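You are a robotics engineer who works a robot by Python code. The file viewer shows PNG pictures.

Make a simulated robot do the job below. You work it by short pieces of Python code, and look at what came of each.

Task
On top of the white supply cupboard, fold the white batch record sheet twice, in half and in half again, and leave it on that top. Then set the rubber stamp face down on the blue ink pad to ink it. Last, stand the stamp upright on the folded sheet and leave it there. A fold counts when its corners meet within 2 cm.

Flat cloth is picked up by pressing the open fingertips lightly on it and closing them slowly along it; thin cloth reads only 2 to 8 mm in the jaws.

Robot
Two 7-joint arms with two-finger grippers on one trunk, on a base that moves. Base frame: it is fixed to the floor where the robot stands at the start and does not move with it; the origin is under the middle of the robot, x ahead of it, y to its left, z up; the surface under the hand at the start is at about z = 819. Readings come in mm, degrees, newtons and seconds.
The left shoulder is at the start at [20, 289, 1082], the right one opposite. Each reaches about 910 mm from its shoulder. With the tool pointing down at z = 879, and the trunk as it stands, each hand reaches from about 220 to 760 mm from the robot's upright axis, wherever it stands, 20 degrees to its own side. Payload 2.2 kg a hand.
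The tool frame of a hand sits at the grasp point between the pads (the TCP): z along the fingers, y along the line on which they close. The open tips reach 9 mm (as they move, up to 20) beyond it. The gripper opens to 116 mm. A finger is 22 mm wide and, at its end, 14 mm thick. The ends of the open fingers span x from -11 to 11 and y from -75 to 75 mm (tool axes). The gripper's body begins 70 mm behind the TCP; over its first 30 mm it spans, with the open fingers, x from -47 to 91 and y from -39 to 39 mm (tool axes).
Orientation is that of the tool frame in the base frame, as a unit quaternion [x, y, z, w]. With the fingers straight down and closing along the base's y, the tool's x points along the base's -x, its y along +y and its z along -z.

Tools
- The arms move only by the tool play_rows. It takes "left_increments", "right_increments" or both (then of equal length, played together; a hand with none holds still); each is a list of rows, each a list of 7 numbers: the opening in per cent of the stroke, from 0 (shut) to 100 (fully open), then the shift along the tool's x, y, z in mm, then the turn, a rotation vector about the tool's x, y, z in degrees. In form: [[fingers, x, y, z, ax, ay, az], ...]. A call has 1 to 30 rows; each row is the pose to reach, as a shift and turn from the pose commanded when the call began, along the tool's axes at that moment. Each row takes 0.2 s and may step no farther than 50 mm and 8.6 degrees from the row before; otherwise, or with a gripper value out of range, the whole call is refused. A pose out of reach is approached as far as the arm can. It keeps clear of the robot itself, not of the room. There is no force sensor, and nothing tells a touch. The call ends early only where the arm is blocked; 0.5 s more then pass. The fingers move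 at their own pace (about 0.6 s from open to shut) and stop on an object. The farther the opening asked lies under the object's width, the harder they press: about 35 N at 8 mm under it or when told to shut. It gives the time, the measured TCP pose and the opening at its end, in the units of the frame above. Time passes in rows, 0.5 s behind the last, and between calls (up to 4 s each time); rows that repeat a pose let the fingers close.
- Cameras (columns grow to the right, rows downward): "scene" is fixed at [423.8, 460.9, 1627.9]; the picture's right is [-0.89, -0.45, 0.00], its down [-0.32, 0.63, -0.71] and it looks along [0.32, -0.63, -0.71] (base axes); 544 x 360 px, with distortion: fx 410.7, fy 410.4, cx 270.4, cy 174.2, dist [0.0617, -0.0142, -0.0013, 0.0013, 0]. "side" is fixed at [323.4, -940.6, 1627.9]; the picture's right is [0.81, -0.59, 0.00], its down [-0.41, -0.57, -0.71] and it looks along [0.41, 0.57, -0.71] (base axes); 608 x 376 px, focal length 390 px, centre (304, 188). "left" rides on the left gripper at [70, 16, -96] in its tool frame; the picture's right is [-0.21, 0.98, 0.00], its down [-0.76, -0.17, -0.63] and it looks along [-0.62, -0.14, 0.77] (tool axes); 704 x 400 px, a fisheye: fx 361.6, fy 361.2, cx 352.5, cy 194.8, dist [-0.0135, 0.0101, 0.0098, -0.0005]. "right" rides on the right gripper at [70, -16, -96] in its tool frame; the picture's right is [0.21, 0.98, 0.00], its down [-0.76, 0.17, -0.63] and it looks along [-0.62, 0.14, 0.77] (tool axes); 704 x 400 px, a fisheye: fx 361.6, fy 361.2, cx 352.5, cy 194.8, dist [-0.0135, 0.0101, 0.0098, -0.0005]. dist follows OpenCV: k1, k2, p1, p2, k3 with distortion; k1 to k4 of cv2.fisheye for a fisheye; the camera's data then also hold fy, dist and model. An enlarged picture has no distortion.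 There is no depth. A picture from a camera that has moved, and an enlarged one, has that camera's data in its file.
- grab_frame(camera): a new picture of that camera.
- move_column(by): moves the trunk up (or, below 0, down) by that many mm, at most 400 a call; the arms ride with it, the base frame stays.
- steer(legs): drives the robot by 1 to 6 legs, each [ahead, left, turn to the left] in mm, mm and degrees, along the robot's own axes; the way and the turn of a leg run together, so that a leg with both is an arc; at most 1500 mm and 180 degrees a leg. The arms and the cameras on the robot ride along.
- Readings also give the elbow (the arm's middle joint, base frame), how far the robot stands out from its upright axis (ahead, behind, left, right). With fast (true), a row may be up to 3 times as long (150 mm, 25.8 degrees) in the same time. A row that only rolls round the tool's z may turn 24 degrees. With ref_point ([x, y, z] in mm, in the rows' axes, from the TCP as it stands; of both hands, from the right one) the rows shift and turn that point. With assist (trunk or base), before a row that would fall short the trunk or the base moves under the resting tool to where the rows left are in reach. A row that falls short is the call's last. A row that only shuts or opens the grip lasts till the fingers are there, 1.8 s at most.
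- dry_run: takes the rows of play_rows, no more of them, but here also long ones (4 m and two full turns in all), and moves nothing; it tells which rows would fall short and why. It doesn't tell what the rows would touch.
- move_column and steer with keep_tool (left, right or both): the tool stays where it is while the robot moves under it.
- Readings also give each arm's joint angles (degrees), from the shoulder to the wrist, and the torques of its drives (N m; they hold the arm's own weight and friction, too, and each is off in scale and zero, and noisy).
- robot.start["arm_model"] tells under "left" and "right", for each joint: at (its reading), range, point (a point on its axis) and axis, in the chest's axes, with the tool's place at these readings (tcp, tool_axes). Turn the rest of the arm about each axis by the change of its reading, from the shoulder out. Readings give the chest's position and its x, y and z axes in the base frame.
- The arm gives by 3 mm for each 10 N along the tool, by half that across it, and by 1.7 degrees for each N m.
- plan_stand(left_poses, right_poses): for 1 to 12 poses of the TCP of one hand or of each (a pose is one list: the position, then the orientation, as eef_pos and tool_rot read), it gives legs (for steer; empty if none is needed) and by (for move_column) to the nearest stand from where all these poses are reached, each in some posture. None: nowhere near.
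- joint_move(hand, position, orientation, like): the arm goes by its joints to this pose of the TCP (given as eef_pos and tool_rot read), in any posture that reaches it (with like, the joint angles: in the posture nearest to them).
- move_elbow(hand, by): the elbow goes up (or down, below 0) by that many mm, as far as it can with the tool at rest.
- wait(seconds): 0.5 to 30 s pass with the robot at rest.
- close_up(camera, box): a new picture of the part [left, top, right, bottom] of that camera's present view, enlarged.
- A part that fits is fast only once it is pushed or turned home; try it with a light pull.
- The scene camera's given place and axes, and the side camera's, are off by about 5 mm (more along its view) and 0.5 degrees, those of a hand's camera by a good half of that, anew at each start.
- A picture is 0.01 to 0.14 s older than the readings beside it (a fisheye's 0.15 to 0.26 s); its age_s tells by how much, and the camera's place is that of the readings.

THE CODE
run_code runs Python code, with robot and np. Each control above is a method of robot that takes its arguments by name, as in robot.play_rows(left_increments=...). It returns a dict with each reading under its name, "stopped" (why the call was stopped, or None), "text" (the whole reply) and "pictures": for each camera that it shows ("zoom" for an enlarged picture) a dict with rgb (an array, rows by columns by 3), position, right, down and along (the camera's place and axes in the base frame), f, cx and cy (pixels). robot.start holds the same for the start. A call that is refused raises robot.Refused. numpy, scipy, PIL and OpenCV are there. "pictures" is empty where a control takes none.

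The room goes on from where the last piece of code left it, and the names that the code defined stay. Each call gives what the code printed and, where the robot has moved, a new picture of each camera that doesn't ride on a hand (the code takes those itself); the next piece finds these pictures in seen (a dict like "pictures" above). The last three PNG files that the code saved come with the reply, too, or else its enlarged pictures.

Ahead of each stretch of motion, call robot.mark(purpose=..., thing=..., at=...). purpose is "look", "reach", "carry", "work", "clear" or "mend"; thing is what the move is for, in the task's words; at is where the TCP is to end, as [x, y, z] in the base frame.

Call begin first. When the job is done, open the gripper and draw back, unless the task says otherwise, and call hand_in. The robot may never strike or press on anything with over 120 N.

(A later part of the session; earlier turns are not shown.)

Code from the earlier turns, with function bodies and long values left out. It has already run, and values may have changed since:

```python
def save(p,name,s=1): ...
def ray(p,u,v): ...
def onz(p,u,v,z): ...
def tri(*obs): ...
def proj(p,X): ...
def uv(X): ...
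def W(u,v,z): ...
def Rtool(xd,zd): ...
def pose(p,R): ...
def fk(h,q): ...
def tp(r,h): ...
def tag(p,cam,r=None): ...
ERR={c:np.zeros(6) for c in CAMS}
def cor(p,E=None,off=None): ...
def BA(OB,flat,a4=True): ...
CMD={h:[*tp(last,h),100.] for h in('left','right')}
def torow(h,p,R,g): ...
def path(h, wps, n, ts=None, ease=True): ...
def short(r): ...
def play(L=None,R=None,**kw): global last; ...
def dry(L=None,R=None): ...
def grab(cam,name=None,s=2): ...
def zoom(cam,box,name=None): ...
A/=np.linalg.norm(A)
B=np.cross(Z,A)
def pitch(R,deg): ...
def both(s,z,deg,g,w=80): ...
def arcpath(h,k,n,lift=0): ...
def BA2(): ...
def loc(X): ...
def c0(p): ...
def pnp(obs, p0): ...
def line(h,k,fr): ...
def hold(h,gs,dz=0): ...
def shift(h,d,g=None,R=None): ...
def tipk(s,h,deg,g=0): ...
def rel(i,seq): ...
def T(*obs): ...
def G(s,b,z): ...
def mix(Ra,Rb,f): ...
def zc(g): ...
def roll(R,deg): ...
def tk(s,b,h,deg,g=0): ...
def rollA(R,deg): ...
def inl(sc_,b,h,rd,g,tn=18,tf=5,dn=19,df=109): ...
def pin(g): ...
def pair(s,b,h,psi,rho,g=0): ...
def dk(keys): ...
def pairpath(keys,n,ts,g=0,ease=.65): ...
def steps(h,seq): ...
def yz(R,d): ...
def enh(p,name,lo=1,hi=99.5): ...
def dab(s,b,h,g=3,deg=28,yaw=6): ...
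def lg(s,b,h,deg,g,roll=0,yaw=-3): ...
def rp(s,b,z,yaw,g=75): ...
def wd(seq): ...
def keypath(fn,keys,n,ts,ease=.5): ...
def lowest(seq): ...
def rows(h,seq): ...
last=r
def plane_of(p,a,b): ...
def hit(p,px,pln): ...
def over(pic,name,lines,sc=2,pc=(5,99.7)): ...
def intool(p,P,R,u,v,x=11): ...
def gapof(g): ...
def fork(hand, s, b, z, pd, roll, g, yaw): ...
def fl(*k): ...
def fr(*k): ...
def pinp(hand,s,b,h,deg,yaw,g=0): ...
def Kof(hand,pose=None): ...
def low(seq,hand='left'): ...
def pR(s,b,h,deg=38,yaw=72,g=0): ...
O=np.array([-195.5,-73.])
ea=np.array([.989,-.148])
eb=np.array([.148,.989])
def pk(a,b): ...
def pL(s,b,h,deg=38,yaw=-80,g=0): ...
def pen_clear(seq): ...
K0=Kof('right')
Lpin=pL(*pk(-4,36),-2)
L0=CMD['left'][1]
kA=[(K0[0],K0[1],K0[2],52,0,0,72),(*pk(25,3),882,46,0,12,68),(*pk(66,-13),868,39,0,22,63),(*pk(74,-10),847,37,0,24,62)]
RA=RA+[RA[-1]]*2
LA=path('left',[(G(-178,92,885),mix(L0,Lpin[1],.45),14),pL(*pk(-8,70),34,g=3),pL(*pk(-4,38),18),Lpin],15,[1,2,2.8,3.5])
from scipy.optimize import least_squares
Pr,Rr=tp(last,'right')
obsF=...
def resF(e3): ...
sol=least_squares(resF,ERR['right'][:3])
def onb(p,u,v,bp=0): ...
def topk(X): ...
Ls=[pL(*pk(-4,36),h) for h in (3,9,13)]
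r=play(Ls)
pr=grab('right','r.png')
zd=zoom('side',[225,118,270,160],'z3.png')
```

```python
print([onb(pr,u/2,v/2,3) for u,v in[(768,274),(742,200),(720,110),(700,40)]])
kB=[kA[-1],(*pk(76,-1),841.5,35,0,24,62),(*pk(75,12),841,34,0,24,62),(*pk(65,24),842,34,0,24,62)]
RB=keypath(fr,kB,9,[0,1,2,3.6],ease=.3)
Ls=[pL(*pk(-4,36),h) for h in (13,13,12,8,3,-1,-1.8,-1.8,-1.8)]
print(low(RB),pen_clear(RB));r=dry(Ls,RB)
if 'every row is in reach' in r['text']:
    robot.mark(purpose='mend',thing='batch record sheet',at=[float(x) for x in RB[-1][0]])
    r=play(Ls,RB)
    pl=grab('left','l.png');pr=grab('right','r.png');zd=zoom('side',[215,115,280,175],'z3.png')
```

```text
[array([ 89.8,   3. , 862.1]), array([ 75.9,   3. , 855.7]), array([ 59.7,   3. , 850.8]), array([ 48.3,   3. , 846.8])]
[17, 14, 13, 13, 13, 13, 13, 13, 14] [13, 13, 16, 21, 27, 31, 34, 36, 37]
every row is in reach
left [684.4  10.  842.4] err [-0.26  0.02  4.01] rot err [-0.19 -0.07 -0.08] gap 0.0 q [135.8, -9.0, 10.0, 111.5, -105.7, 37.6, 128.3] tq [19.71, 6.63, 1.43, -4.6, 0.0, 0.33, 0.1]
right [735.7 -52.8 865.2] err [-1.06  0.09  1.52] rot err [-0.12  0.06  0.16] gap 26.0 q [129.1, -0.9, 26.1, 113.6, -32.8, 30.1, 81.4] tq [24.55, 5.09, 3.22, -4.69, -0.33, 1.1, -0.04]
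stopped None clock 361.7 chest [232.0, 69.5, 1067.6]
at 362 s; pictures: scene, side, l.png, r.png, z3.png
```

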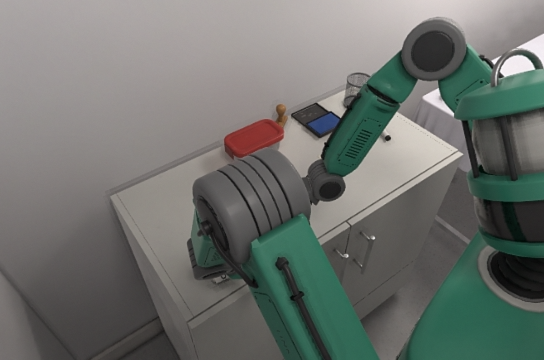

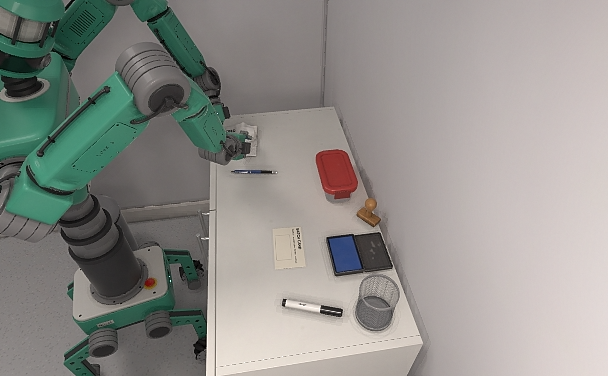

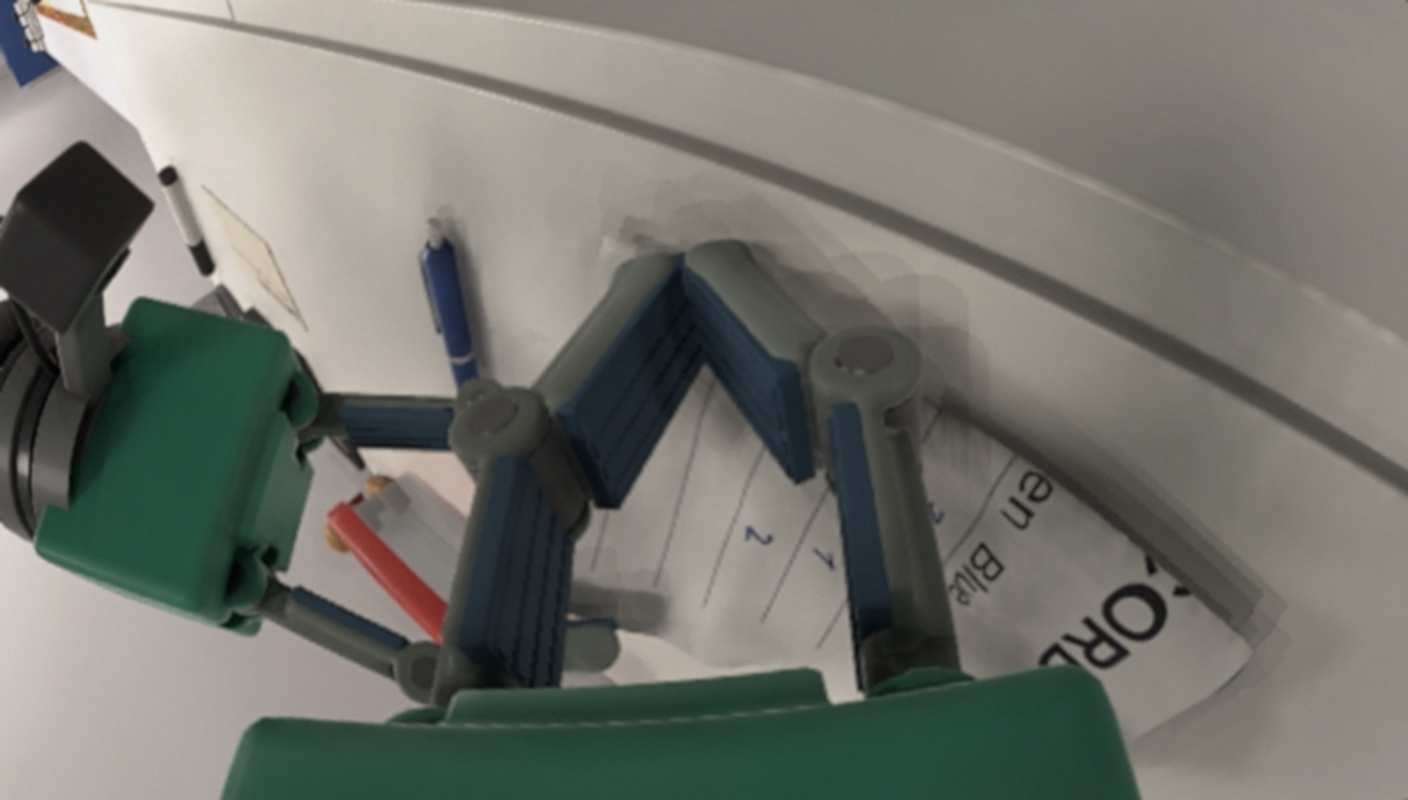

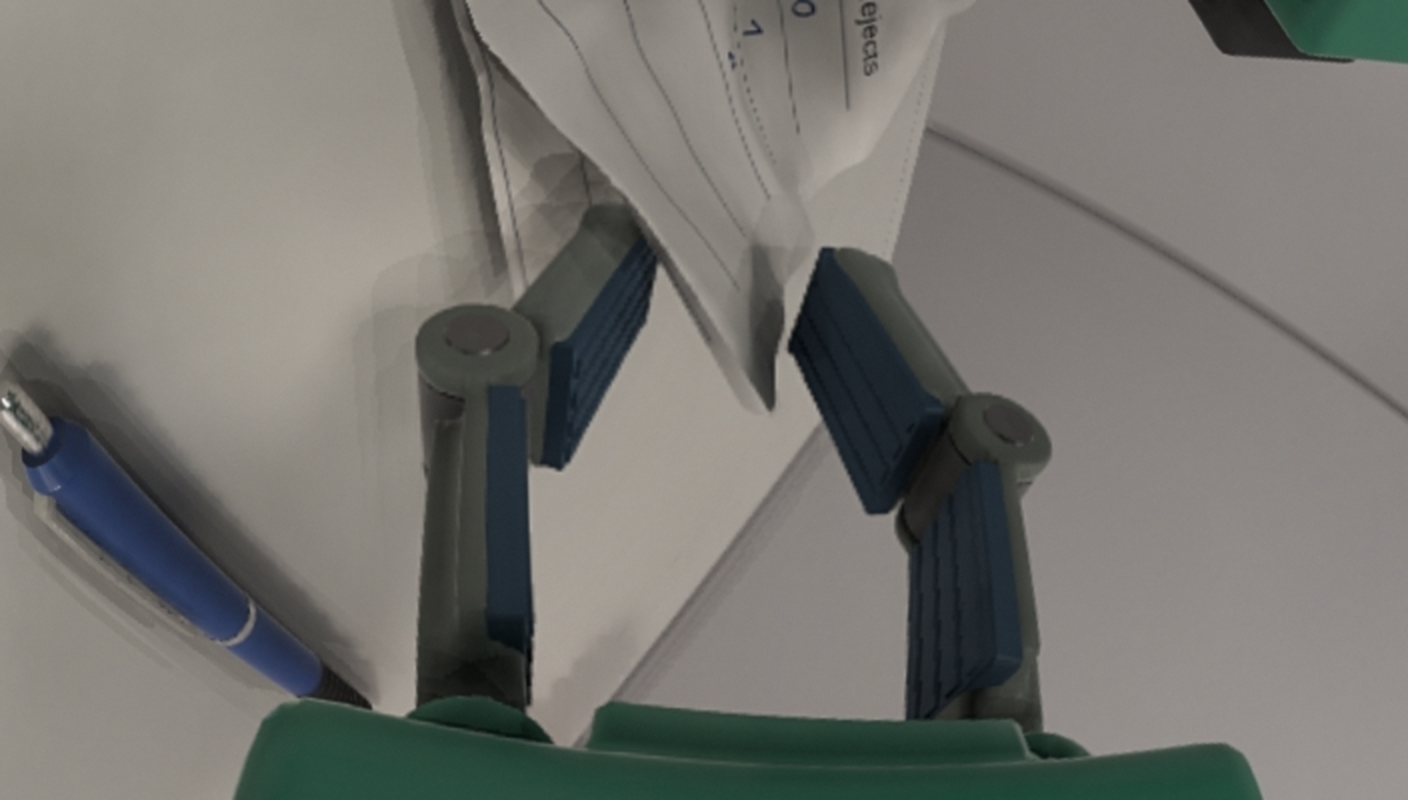

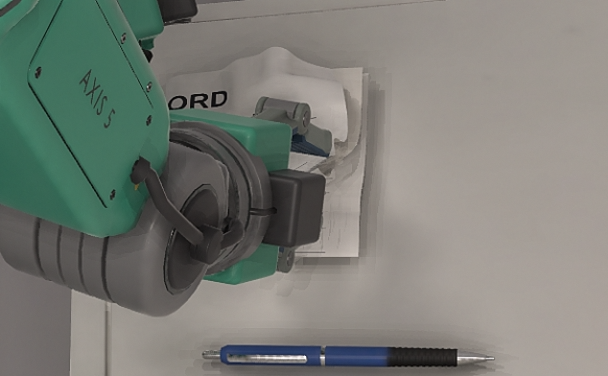

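```python
zr=zoom('right',[230,10,450,230],'z1.png')
Pr,Rr=tp(last,'right')
for px in [(625,197),(640,222),(657,255),(700,325),(772,412)]:
    print(px,[intool(c0(pr),Pr,Rr,*px,x=x) for x in(11,0,-11)])
print('K',topk(Kof('right',(Pr,Rr,24))))
print('corner',topk(T((pr,772/2,412/2),(zd,333,178))[0]))
zd2=zoom('side',[238,128,262,160],'z2.png')
```

```text
(625, 197) [array([ 11. , -20.6,  26.9]), array([  0. , -21.2,  50.6]), array([-11. , -21.9,  74.3])]
(640, 222) [array([ 11. , -17.3,  18.5]), array([  0. , -17.3,  40.4]), array([-11. , -17.2,  62.3])]
(657, 255) [array([ 11. , -14. ,   8.7]), array([  0. , -13.2,  28.6]), array([-11. , -12.5,  48.4])]
(700, 325) [array([11. , -7.4, -7.7]), array([ 0. , -5.2,  8.7]), array([-11. ,  -3.1,  25. ])]
(772, 412) [array([ 11. ,   1.2, -22.7]), array([ 0. ,  5.2, -9.6]), array([-11. ,   9.1,   3.6])]
K [ 64.   23.4 843.5]
corner [ 92.1  16.7 865. ]
at 362 s; pictures: z1.png, z2.png
```

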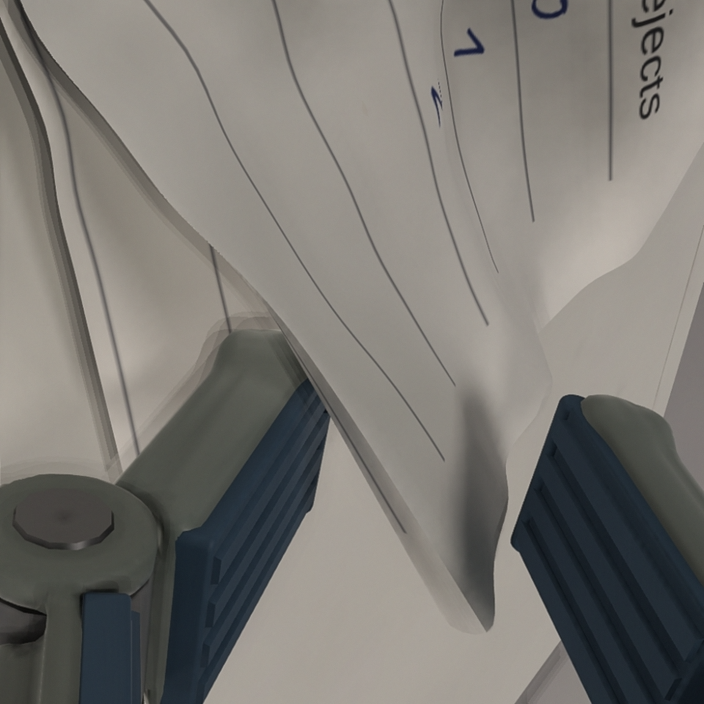

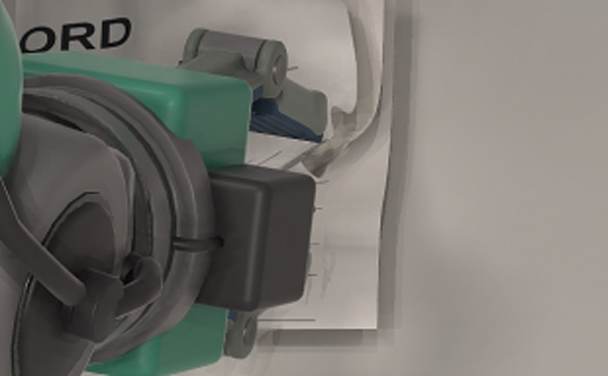

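```python
kC=[kB[-1],(*pk(66,34),840.5,31,0,22,62),(*pk(65,29),845,34,4,9,62),(*pk(63,26),849,38,24,5,62),(*pk(62,24),852,41,46,5,62)]
RC=keypath(fr,kC,14,[0,.9,1.8,2.9,4],ease=.3)
print(low(RC),pen_clear(RC),steps('right',RC));r=dry(R=RC)
if 'every row is in reach' in r['text']:
    robot.mark(purpose='mend',thing='batch record sheet',at=[float(x) for x in RC[-1][0]])
    r=play(R=RC)
    pl=grab('left','l.png');pr=grab('right','r.png');zd=zoom('side',[215,115,280,175],'z3.png')
```

```text
[13, 12, 12, 12, 13, 15, 15, 15, 14, 13, 12, 12, 12, 11] [36, 34, 32, 32, 31, 31, 31, 28, 23, 19, 15, 12, 8, 6] (np.float64(3.7), np.float64(7.1))
every row is in reach
left [684.2   9.8 843. ] err [-0.46 -0.18  4.61] rot err [-0.19 -0.07 -0.08] gap 0.0 q [135.9, -9.0, 10.0, 111.6, -105.7, 37.7, 128.3] tq [19.63, 5.88, 1.24, -3.32, -0.12, 0.43, 0.12]
right [734.9 -60.1 856.9] err [-0.78 -0.55  2.51] rot err [ 0.22 -0.48 -0.25] gap 4.6 q [85.5, 33.5, 78.3, 97.5, -43.7, -23.0, 84.2] tq [27.69, 1.23, 11.36, 0.86, 0.23, 0.81, 0.01]
stopped None clock 365.2 chest [230.8, 67.4, 1065.9]
at 365 s; pictures: scene, side, l.png, r.png, z3.png
```

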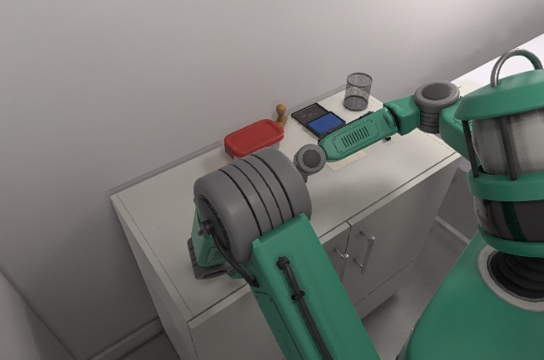

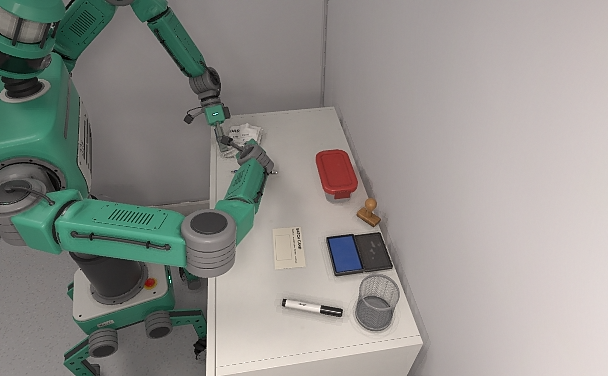

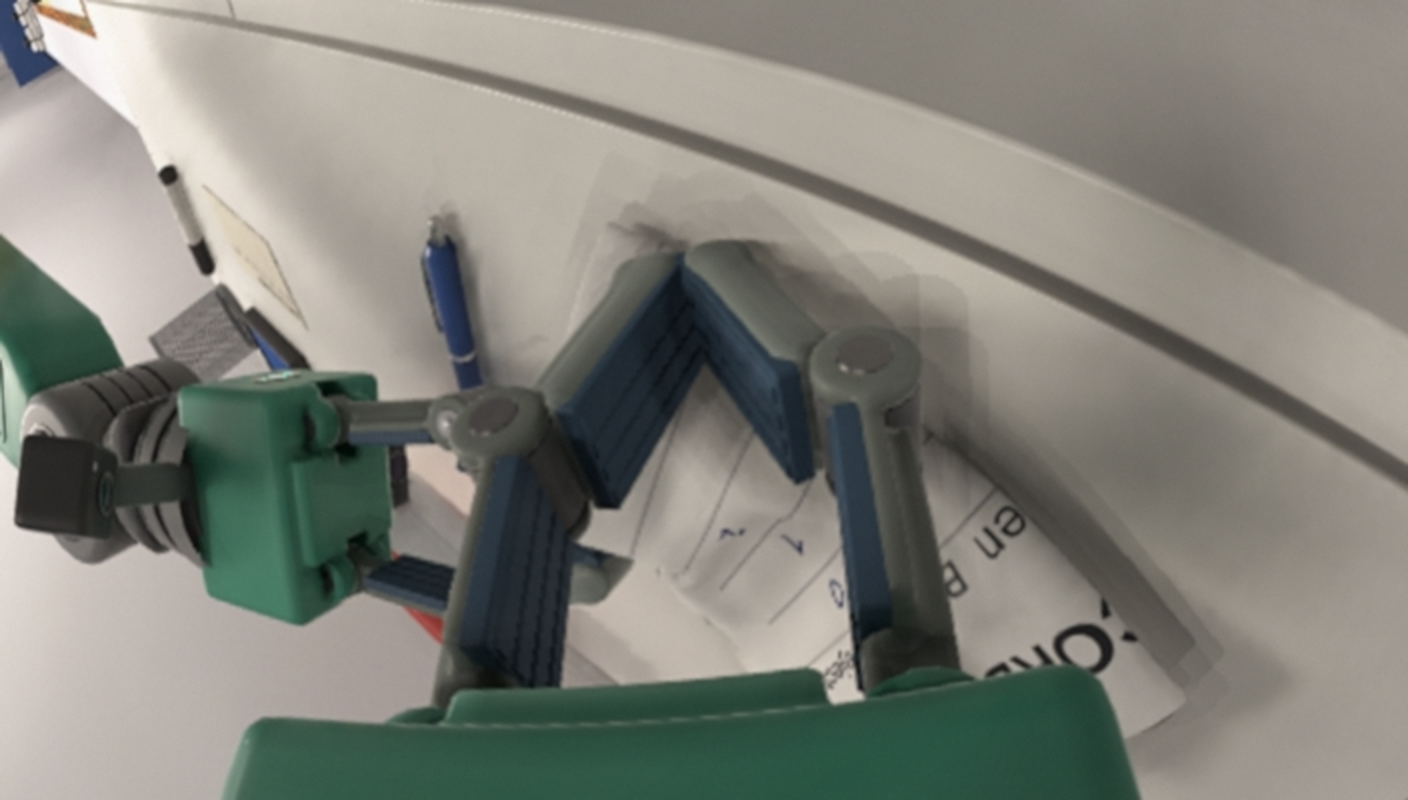

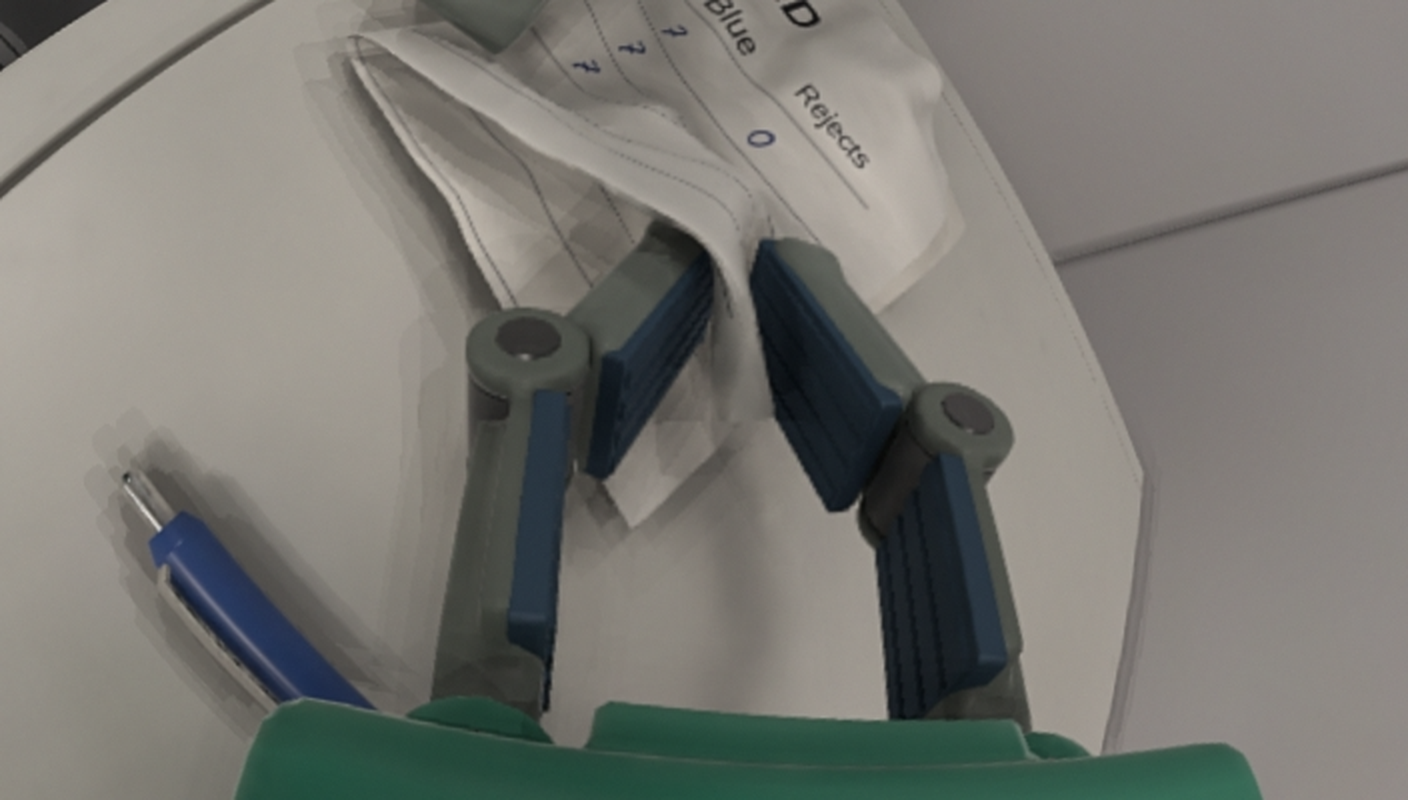

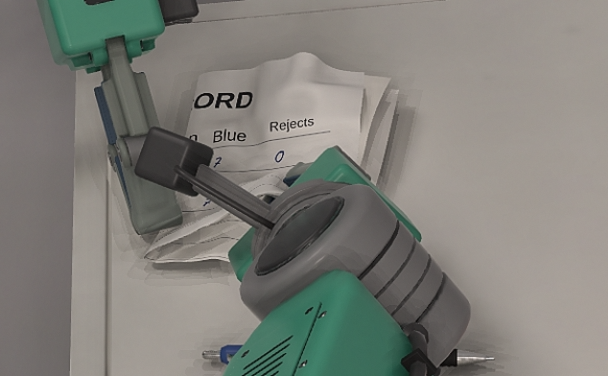

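```python
zr=zoom('right',[270,60,460,280],'z1.png')
Pr,Rr=tp(last,'right')
print('K',topk(Kof('right',(Pr,Rr,5))))
print('bottom corner',topk(loc(onz(c0(pr),632/2,527/2,822))),'foldR',topk(loc(onz(c0(pr),349/2,40/2,825))),topk(loc(onz(c0(zd),145,257,823))))
for z in(826,832,838): print('top corner',topk(loc(onz(c0(pr),720/2,422/2,z))))
```

```text
K [ 61.7  23.2 854.6]
bottom corner [ 95.1  -8.8 822. ] foldR [ -5.6   8.7 825. ] [ -5.1   5.3 823. ]
top corner [ 95.8  19.8 826. ]
top corner [ 92.5  15.1 832. ]
top corner [ 89.1  10.3 838. ]
at 365 s; pictures: z1.png
```

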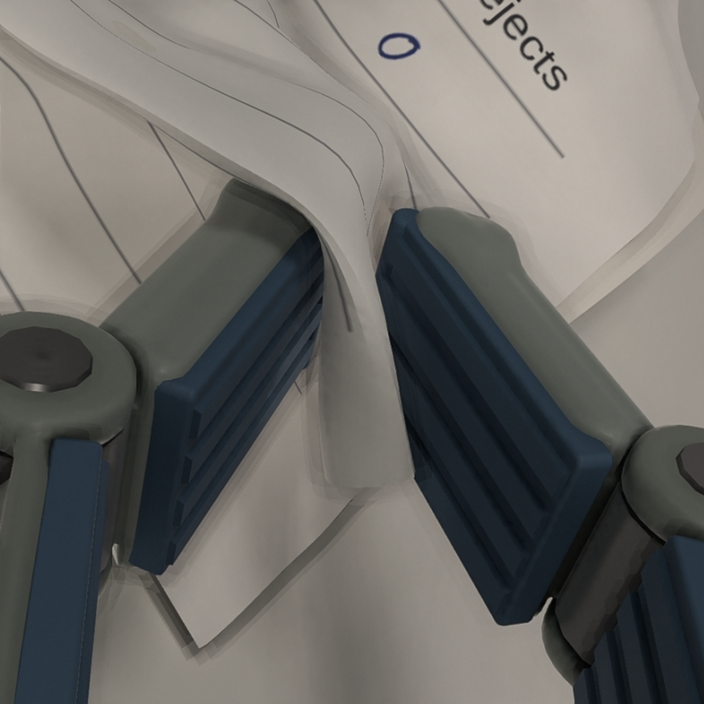

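```python
kD=[kC[-1],(*pk(62,15),851,42,35,5,62),(*pk(62,5),847,41,20,13,62),(*pk(60,-10),848,40,6,24,62),(*pk(56,-24),868,42,0,28,62)]
RD=keypath(fr,kD,12,[0,1,2,3,4.1],ease=.3)
Lu=keypath(pL,[(*pk(-4,36),-1.8),(*pk(-6,38),16),(*pk(-22,80),55)],6,[0,1,2.8])
Rf=RD+[RD[-1]]*4;Lf=[tuple(CMD['left'])]*10+Lu
print(low(RD),pen_clear(RD),steps('right',RD));r=dry(Lf,Rf)
if 'every row is in reach' in r['text']:
    robot.mark(purpose='clear',thing='batch record sheet',at=[float(x) for x in RD[-1][0]])
    r=play(Lf,Rf)
    pl=grab('left','l.png');pr=grab('right','r.png');zd=zoom('side',[215,115,280,175],'z3.png')
```

```text
[12, 12, 13, 13, 12, 13, 15, 17, 20, 26, 34, 41] [9, 14, 19, 25, 22, 18, 16, 15, 16, 22, 30, 38] (np.float64(8.4), np.float64(6.2))
every row is in reach
left [691.6  56.1 897.3] err [-0.61 -0.82  2.11] rot err [-0.03  0.1   0.11] gap 0.0 q [144.2, -6.8, 4.5, 115.2, -112.6, 44.5, 132.7] tq [19.7, 5.07, 1.0, -6.35, 0.2, 0.69, 0.09]
right [707.4 -85.8 893.6] err [-0.28  0.44  1.19] rot err [-0.   -0.28 -0.08] gap 30.4 q [139.4, -1.0, 22.4, 118.8, -43.7, 22.5, 96.2] tq [22.24, 5.42, 2.25, -6.25, -0.14, 0.93, -0.04]
stopped None clock 369.4 chest [232.5, 69.3, 1067.1]
at 369 s; pictures: scene, side, l.png, r.png, z3.png
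```

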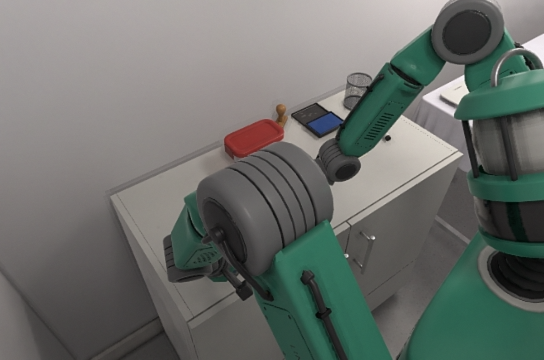

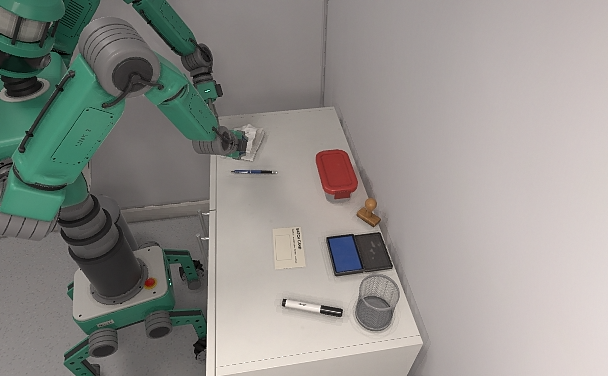

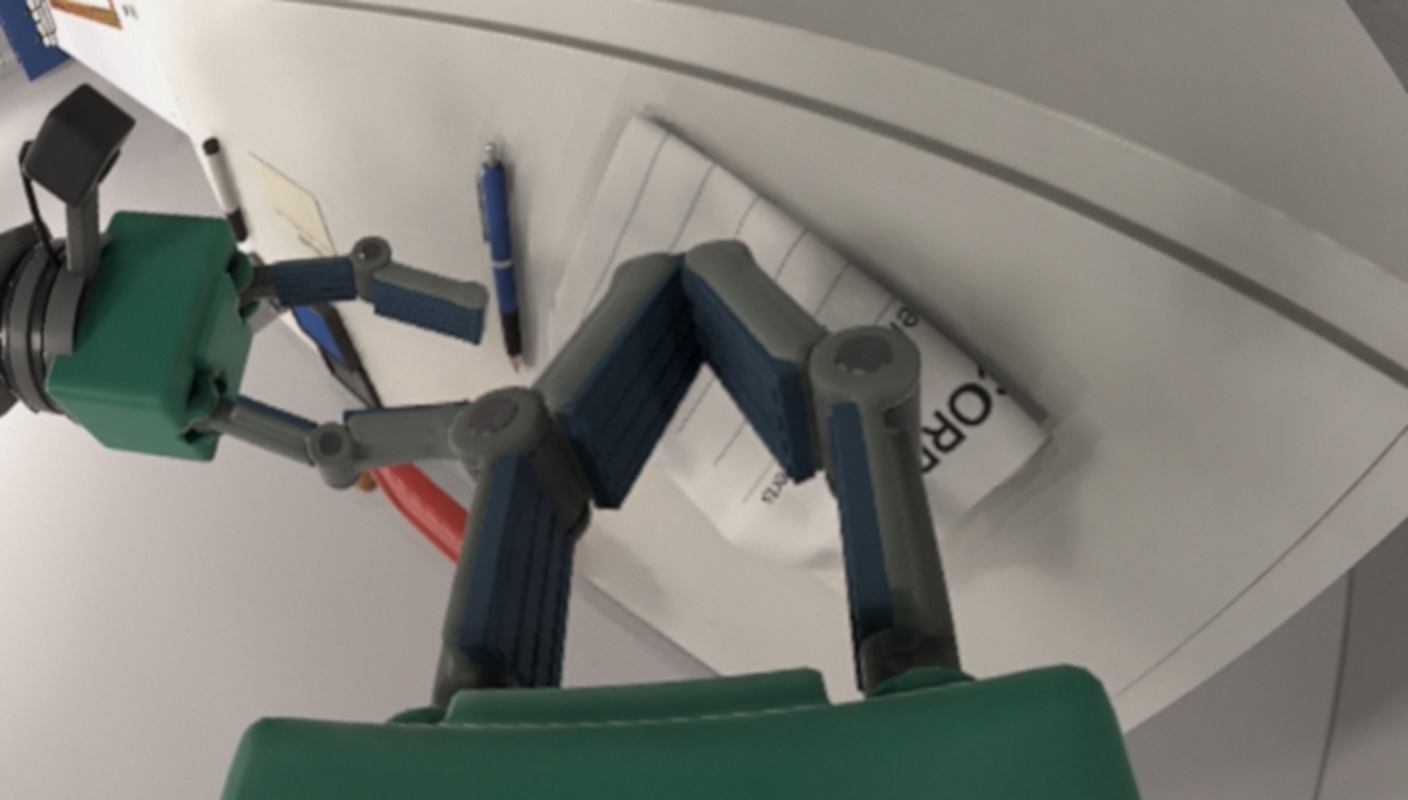

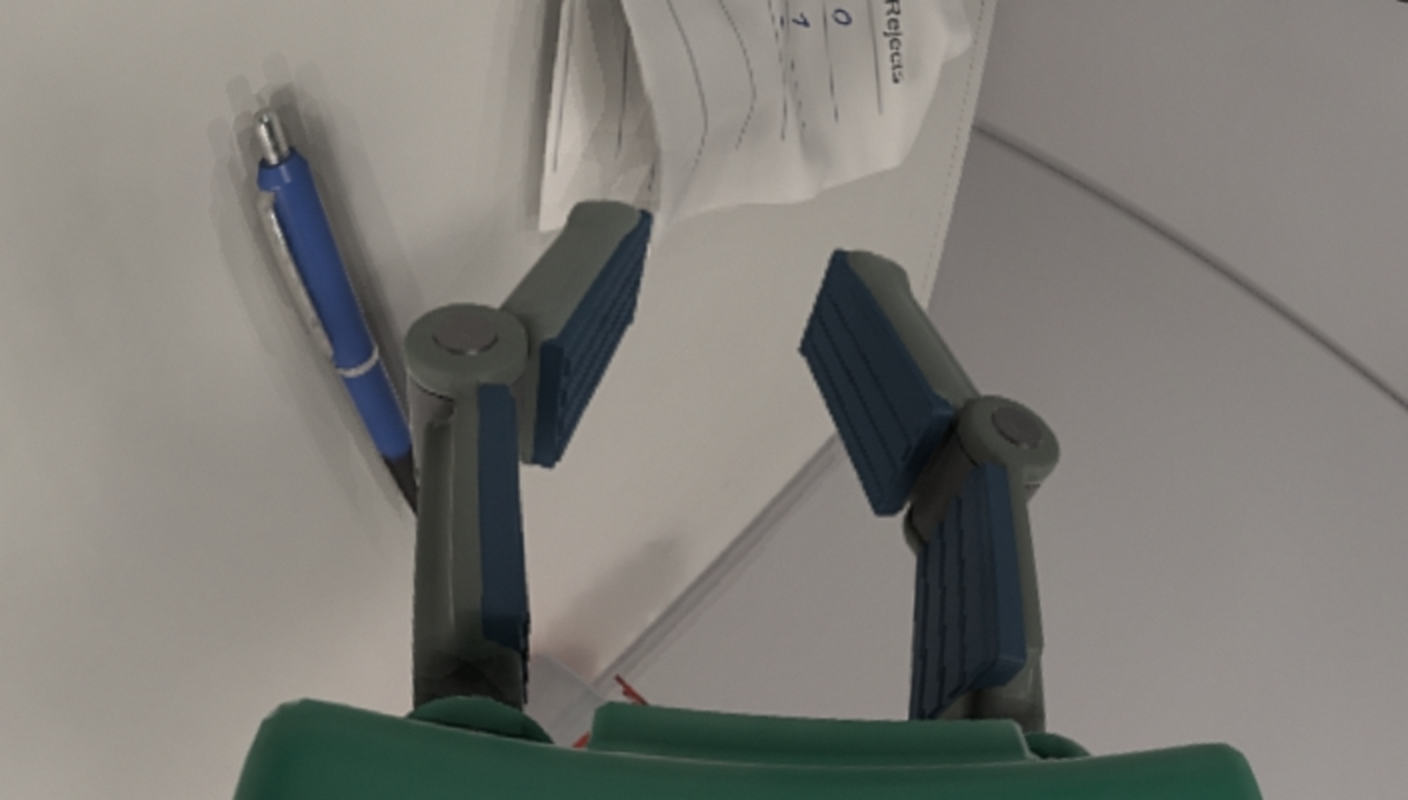

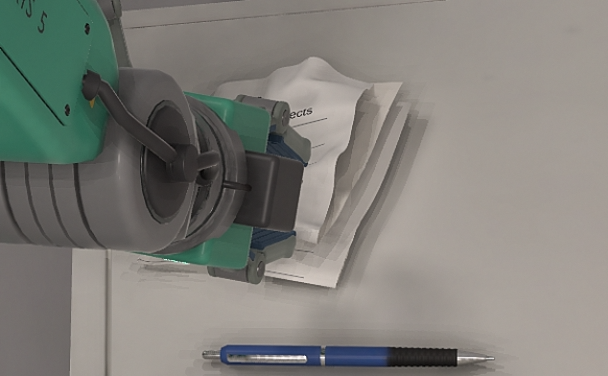

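```python
zr=zoom('right',[255,0,385,140],'z1.png')
zd2=zoom('side',[238,122,272,166],'z2.png')
zl=zoom('left',[260,30,540,310],'z3.png')
```

```text
at 369 s; pictures: z1.png, z2.png, z3.png
```

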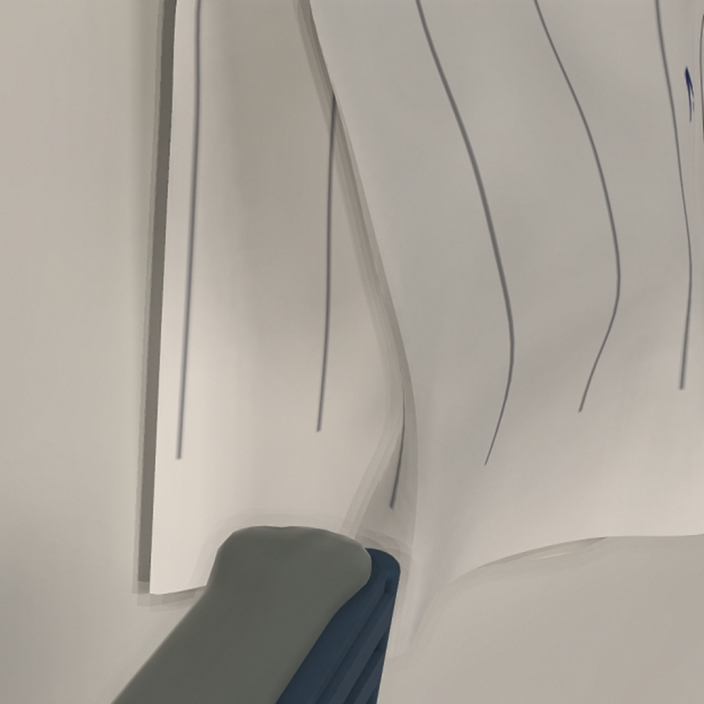

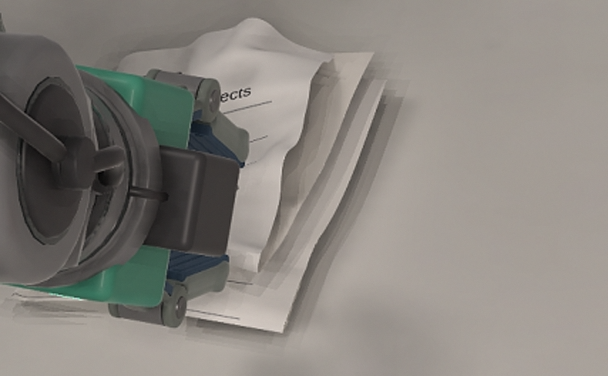

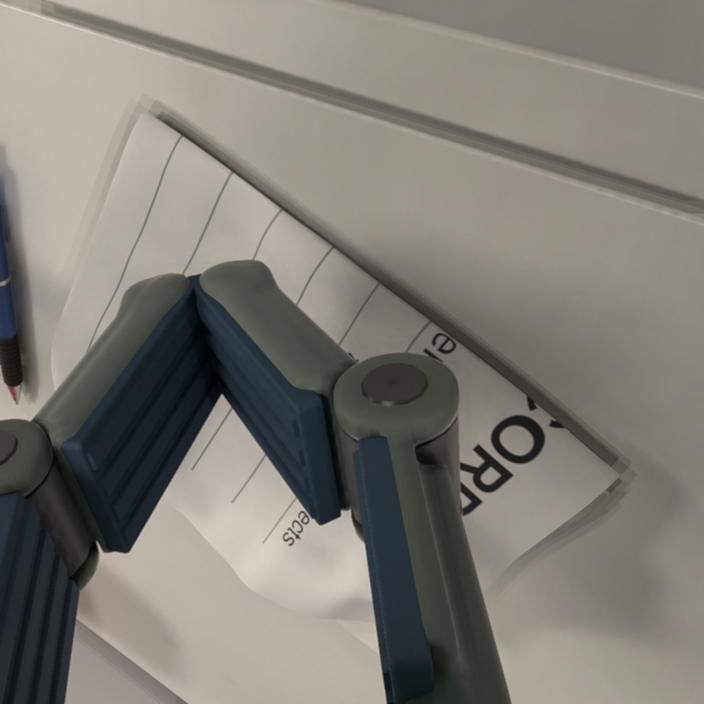

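```python
print('tubeU',T((zr,392,660),(zd2,258,272)))
print('tubeL',T((zr,151,594),(zd2,283,334)),loc(onz(c0(zr),151,594,821)),loc(onz(c0(zd2),283,334,821)))
print('foldR',T((zl,141,111),(zd2,2,297)),loc(onz(c0(zl),141,111,824)),'foldL',loc(onz(c0(zl),622,480,826)))
for z in(840,846): print('L2',loc(onz(c0(zd2),374,52,z)))
print('L3',loc(onz(c0(zd2),386,78,831)))
print('L1',loc(onz(c0(zd2),333,58,845)))
print('ridge',T((pr,965/2,45/2),(zd2,252,17)))
print('open edge',T((pr,900/2,165/2),(zd2,322,62)),T((pr,812/2,196/2),(zd2,285,160)))
```

```text
tubeU (array([-113.37,  -98.85,  848.3 ]), [4.9, 4.9])
tubeL (array([-107.81, -104.35,  818.28]), [2.0, 2.0]) [-108.31 -103.79  821.  ] [-108.94 -110.21  821.  ]
foldR (array([-205.49,  -68.85,  824.08]), [2.2, 2.2]) [-202.99  -68.94  824.  ] foldL [-149.56   63.39  826.  ]
L2 [-53.41  27.55 840.  ]
L2 [-54.19  19.32 846.  ]
L3 [-50.17  21.86 831.  ]
L1 [-70.22  20.34 845.  ]
ridge (array([-98.28,  37.7 , 855.9 ]), [0.7, 0.7])
open edge (array([-76.17,  -3.97, 859.74]), [1.5, 1.5]) (array([-97.46, -50.68, 856.95]), [2.5, 2.5])
at 369 s; pictures: none, as the robot has not moved
```

```python
O=np.array([-204.,-69.]);ea=np.array([.927,-.375]);eb=np.array([.375,.927])
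K0=Kof('right');R0=CMD['right'][1]
d1=pR(*pk(5,7),-4.5,38,68)
Ra=path('right',[(G(-165,-100,892),mix(R0,d1[1],.6),10),pR(*pk(3,5),24,38,68),d1],9,[1,2,3])
La=keypath(pL,[(CMD_s:=loc(CMD['left'][0]+CMD['left'][1].apply([0,11,18.3]))).tolist()[:2]+[55,38,-80],(*pk(2,92),30,38,-88),(*pk(6,95),-3.5,38,-92)],9,[0,1.6,3])
Ra+=[Ra[-1]];La+=[La[-1]]
Rb=keypath(pR,[(*pk(5,7),-4.5,38,68),(*pk(3,14),15,38,68),(*pk(3,42),17,38,68),(*pk(6,50),-4.5,38,68)],8,[0,1,2,3],ease=.3)
Lb=keypath(pL,[(*pk(6,95),-3.5,38,-92),(*pk(4,102),15,38,-92),(*pk(4,126),17,38,-92),(*pk(6,132),-3.5,38,-92)],8,[0,1,2,3],ease=.3)
Rb+=[Rb[-1]];Lb+=[Lb[-1]]
Rc=keypath(pR,[(*pk(6,50),-4.5,38,68),(*pk(2,46),20,38,68),(-205,-45,55,38,68)],8,[0,1,2.5])
Lv=fl(-108,92,862,30,0,24,-85)
keep=list(CMD['left']);CMD['left']=list(Lb[-1])
Lc=path('left',[pL(*pk(4,136),22,38,-92),Lv],8,[1,2.8]);CMD['left']=keep
Lf,Rf=La+Lb+Lc,Ra+Rb+Rc
print(steps('left',Lf),steps('right',Rf),low(Ra),pen_clear(Ra),low(Lc));r=dry(Lf,Rf)
```

```text
(np.float64(19.4), np.float64(5.9)) (np.float64(30.0), np.float64(2.6)) [42, 45, 47, 45, 32, 19, 9, 0, -4, -4] [40, 42, 45, 45, 46, 43, 39, 36, 36, 36] [2, 11, 20, 26, 30, 33, 34, 33]
every row is in reach
at 369 s; pictures: scene, side
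```

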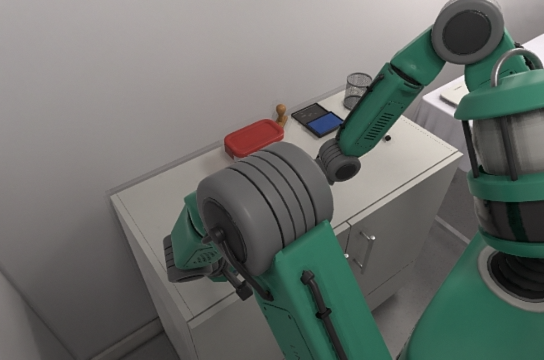

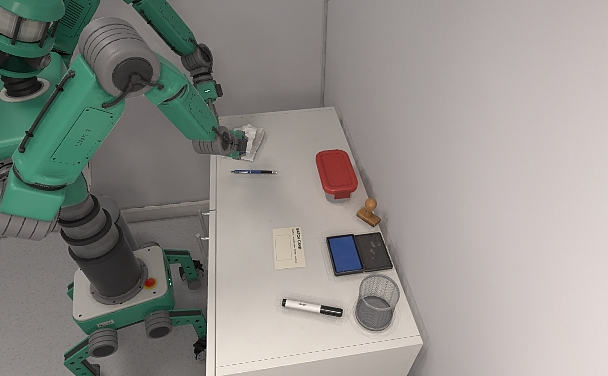

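```python
robot.mark(purpose='work',thing='batch record sheet',at=[float(x) for x in Ra[-1][0]])
r=play(La,Ra)
pl=grab('left','l.png');pr=grab('right','r.png');zd=zoom('side',[215,115,280,175],'z3.png')
```

```text
left [734.8  48.  841.9] err [-0.07  0.97  5.21] rot err [-0.24 -0.01  0.23] gap 0.0 q [130.6, -7.9, 1.6, 99.1, -121.5, 51.6, 130.4] tq [19.95, 4.53, 0.82, -5.16, -0.01, 0.15, 0.12]
right [667.9 -16.1 840.1] err [-1.21  2.69  4.41] rot err [ 0.2  -0.48  0.11] gap 0.2 q [137.7, -12.8, 26.6, 117.5, -41.3, 17.7, 98.9] tq [17.91, 5.39, -0.07, -2.93, -0.01, -0.04, -0.08]
stopped None clock 371.6 chest [231.1, 70.9, 1066.7]
at 372 s; pictures: scene, side, l.png, r.png, z3.png
```

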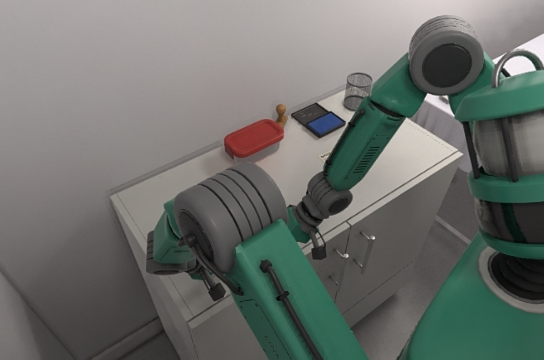

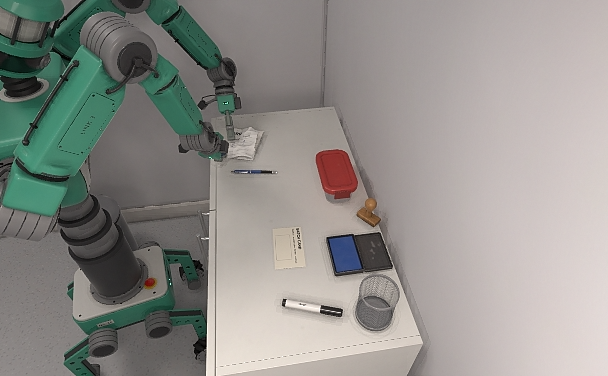

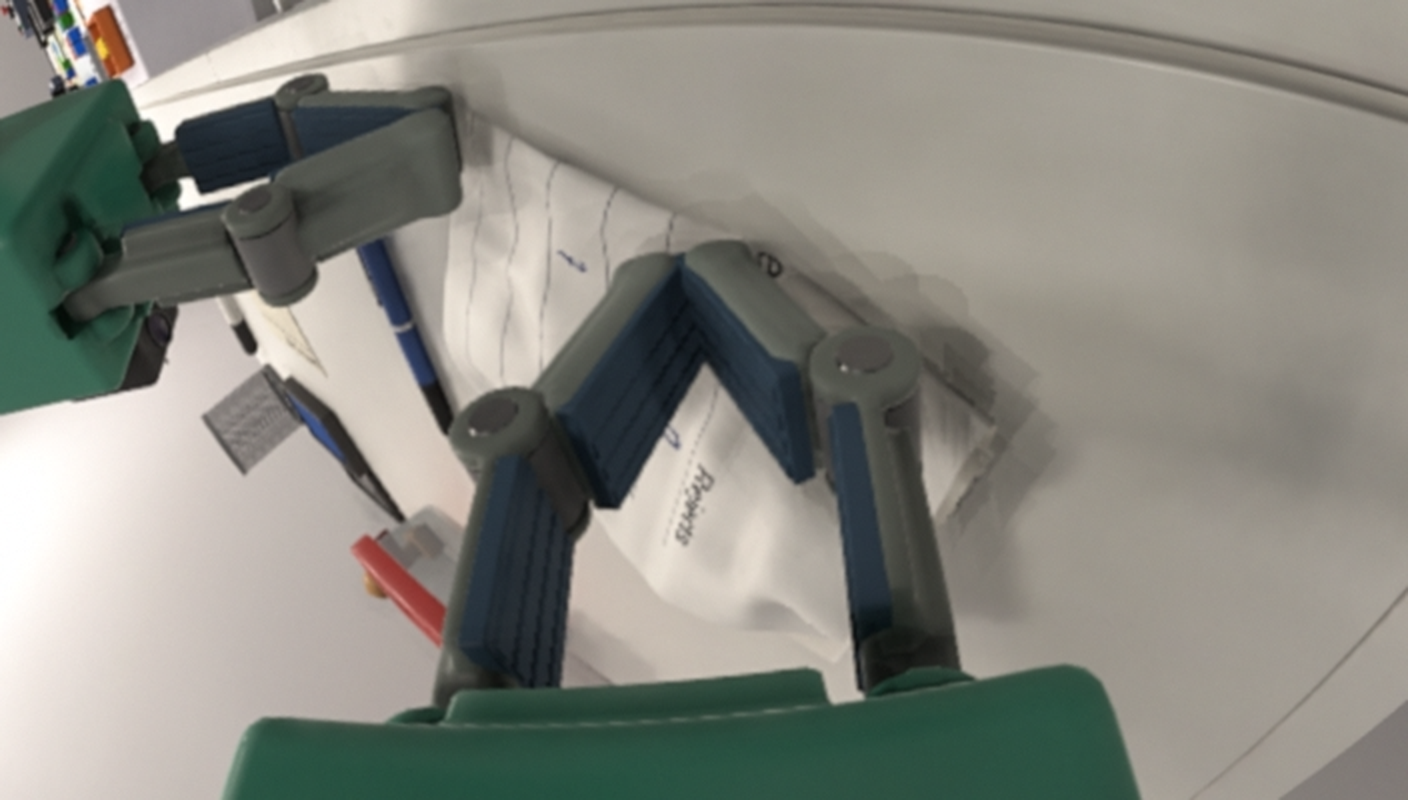

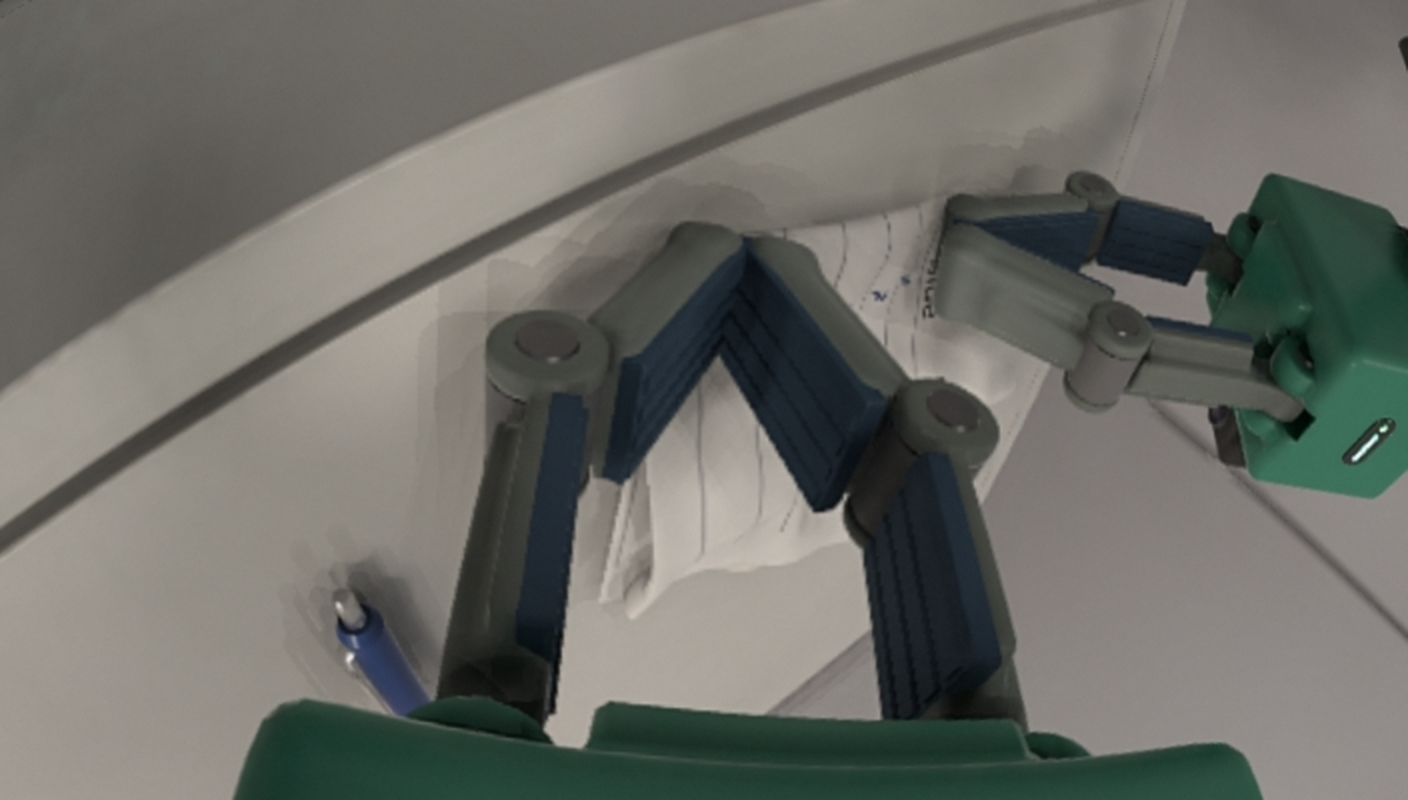

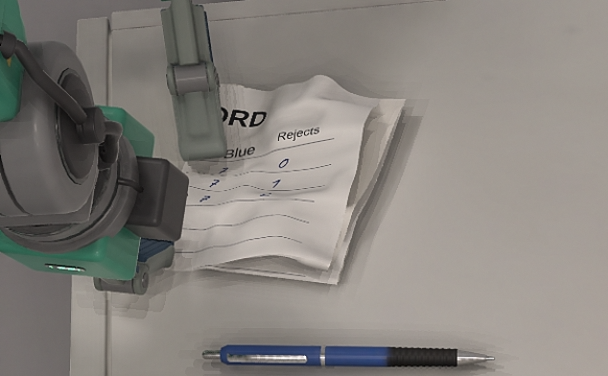

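```python
r=play(Lb,Rb)
zd0=zoom('side',[215,115,280,175])
robot.mark(purpose='clear',thing='batch record sheet',at=[float(x) for x in Rc[-1][0]])
r=play(Lc,Rc);print(uv(r['left_elbow']))
pl=grab('left','l.png');pr=grab('right','r.png');zd=zoom('side',[215,115,280,175],'z3.png')
```

```text
left [760.4  74.9 839.8] err [-0.59  1.67  3.11] rot err [-0.24 -0.01  0.23] gap 0.0 q [128.7, -5.6, -1.7, 95.3, -124.3, 55.0, 130.7] tq [20.33, 3.23, 0.39, -5.13, -0.15, 0.08, 0.1]
right [698.6  13.6 841.1] err [-1.58  2.64  5.41] rot err [ 0.26 -0.35  0.04] gap 0.2 q [134.4, -13.8, 29.7, 109.6, -40.7, 11.7, 99.4] tq [18.92, 6.37, 1.34, -3.77, -0.02, 0.0, -0.08]
stopped None clock 373.5 chest [231.5, 71.0, 1066.8]
left [826.8  99.5 885.1] err [-0.37  0.37  2.09] rot err [ 0.02 -0.02  0.36] gap 26.4 q [122.1, 9.2, 0.5, 82.7, -121.2, 69.5, 132.2] tq [27.27, -1.2, 3.15, -8.09, 0.42, 0.8, 0.13]
right [667.9   5.  897.9] err [-1.14  2.72  2.71] rot err [ 0.16 -0.19  0.1 ] gap 0.2 q [143.1, -8.0, 33.7, 117.3, -39.9, 8.0, 99.1] tq [20.59, 8.08, 2.51, -6.79, -0.09, 0.7, -0.06]
stopped None clock 376.3 chest [231.1, 70.7, 1067.3]
[ 445.64  564.96 1232.9 ]
at 376 s; pictures: scene, side, l.png, r.png, z3.png
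```

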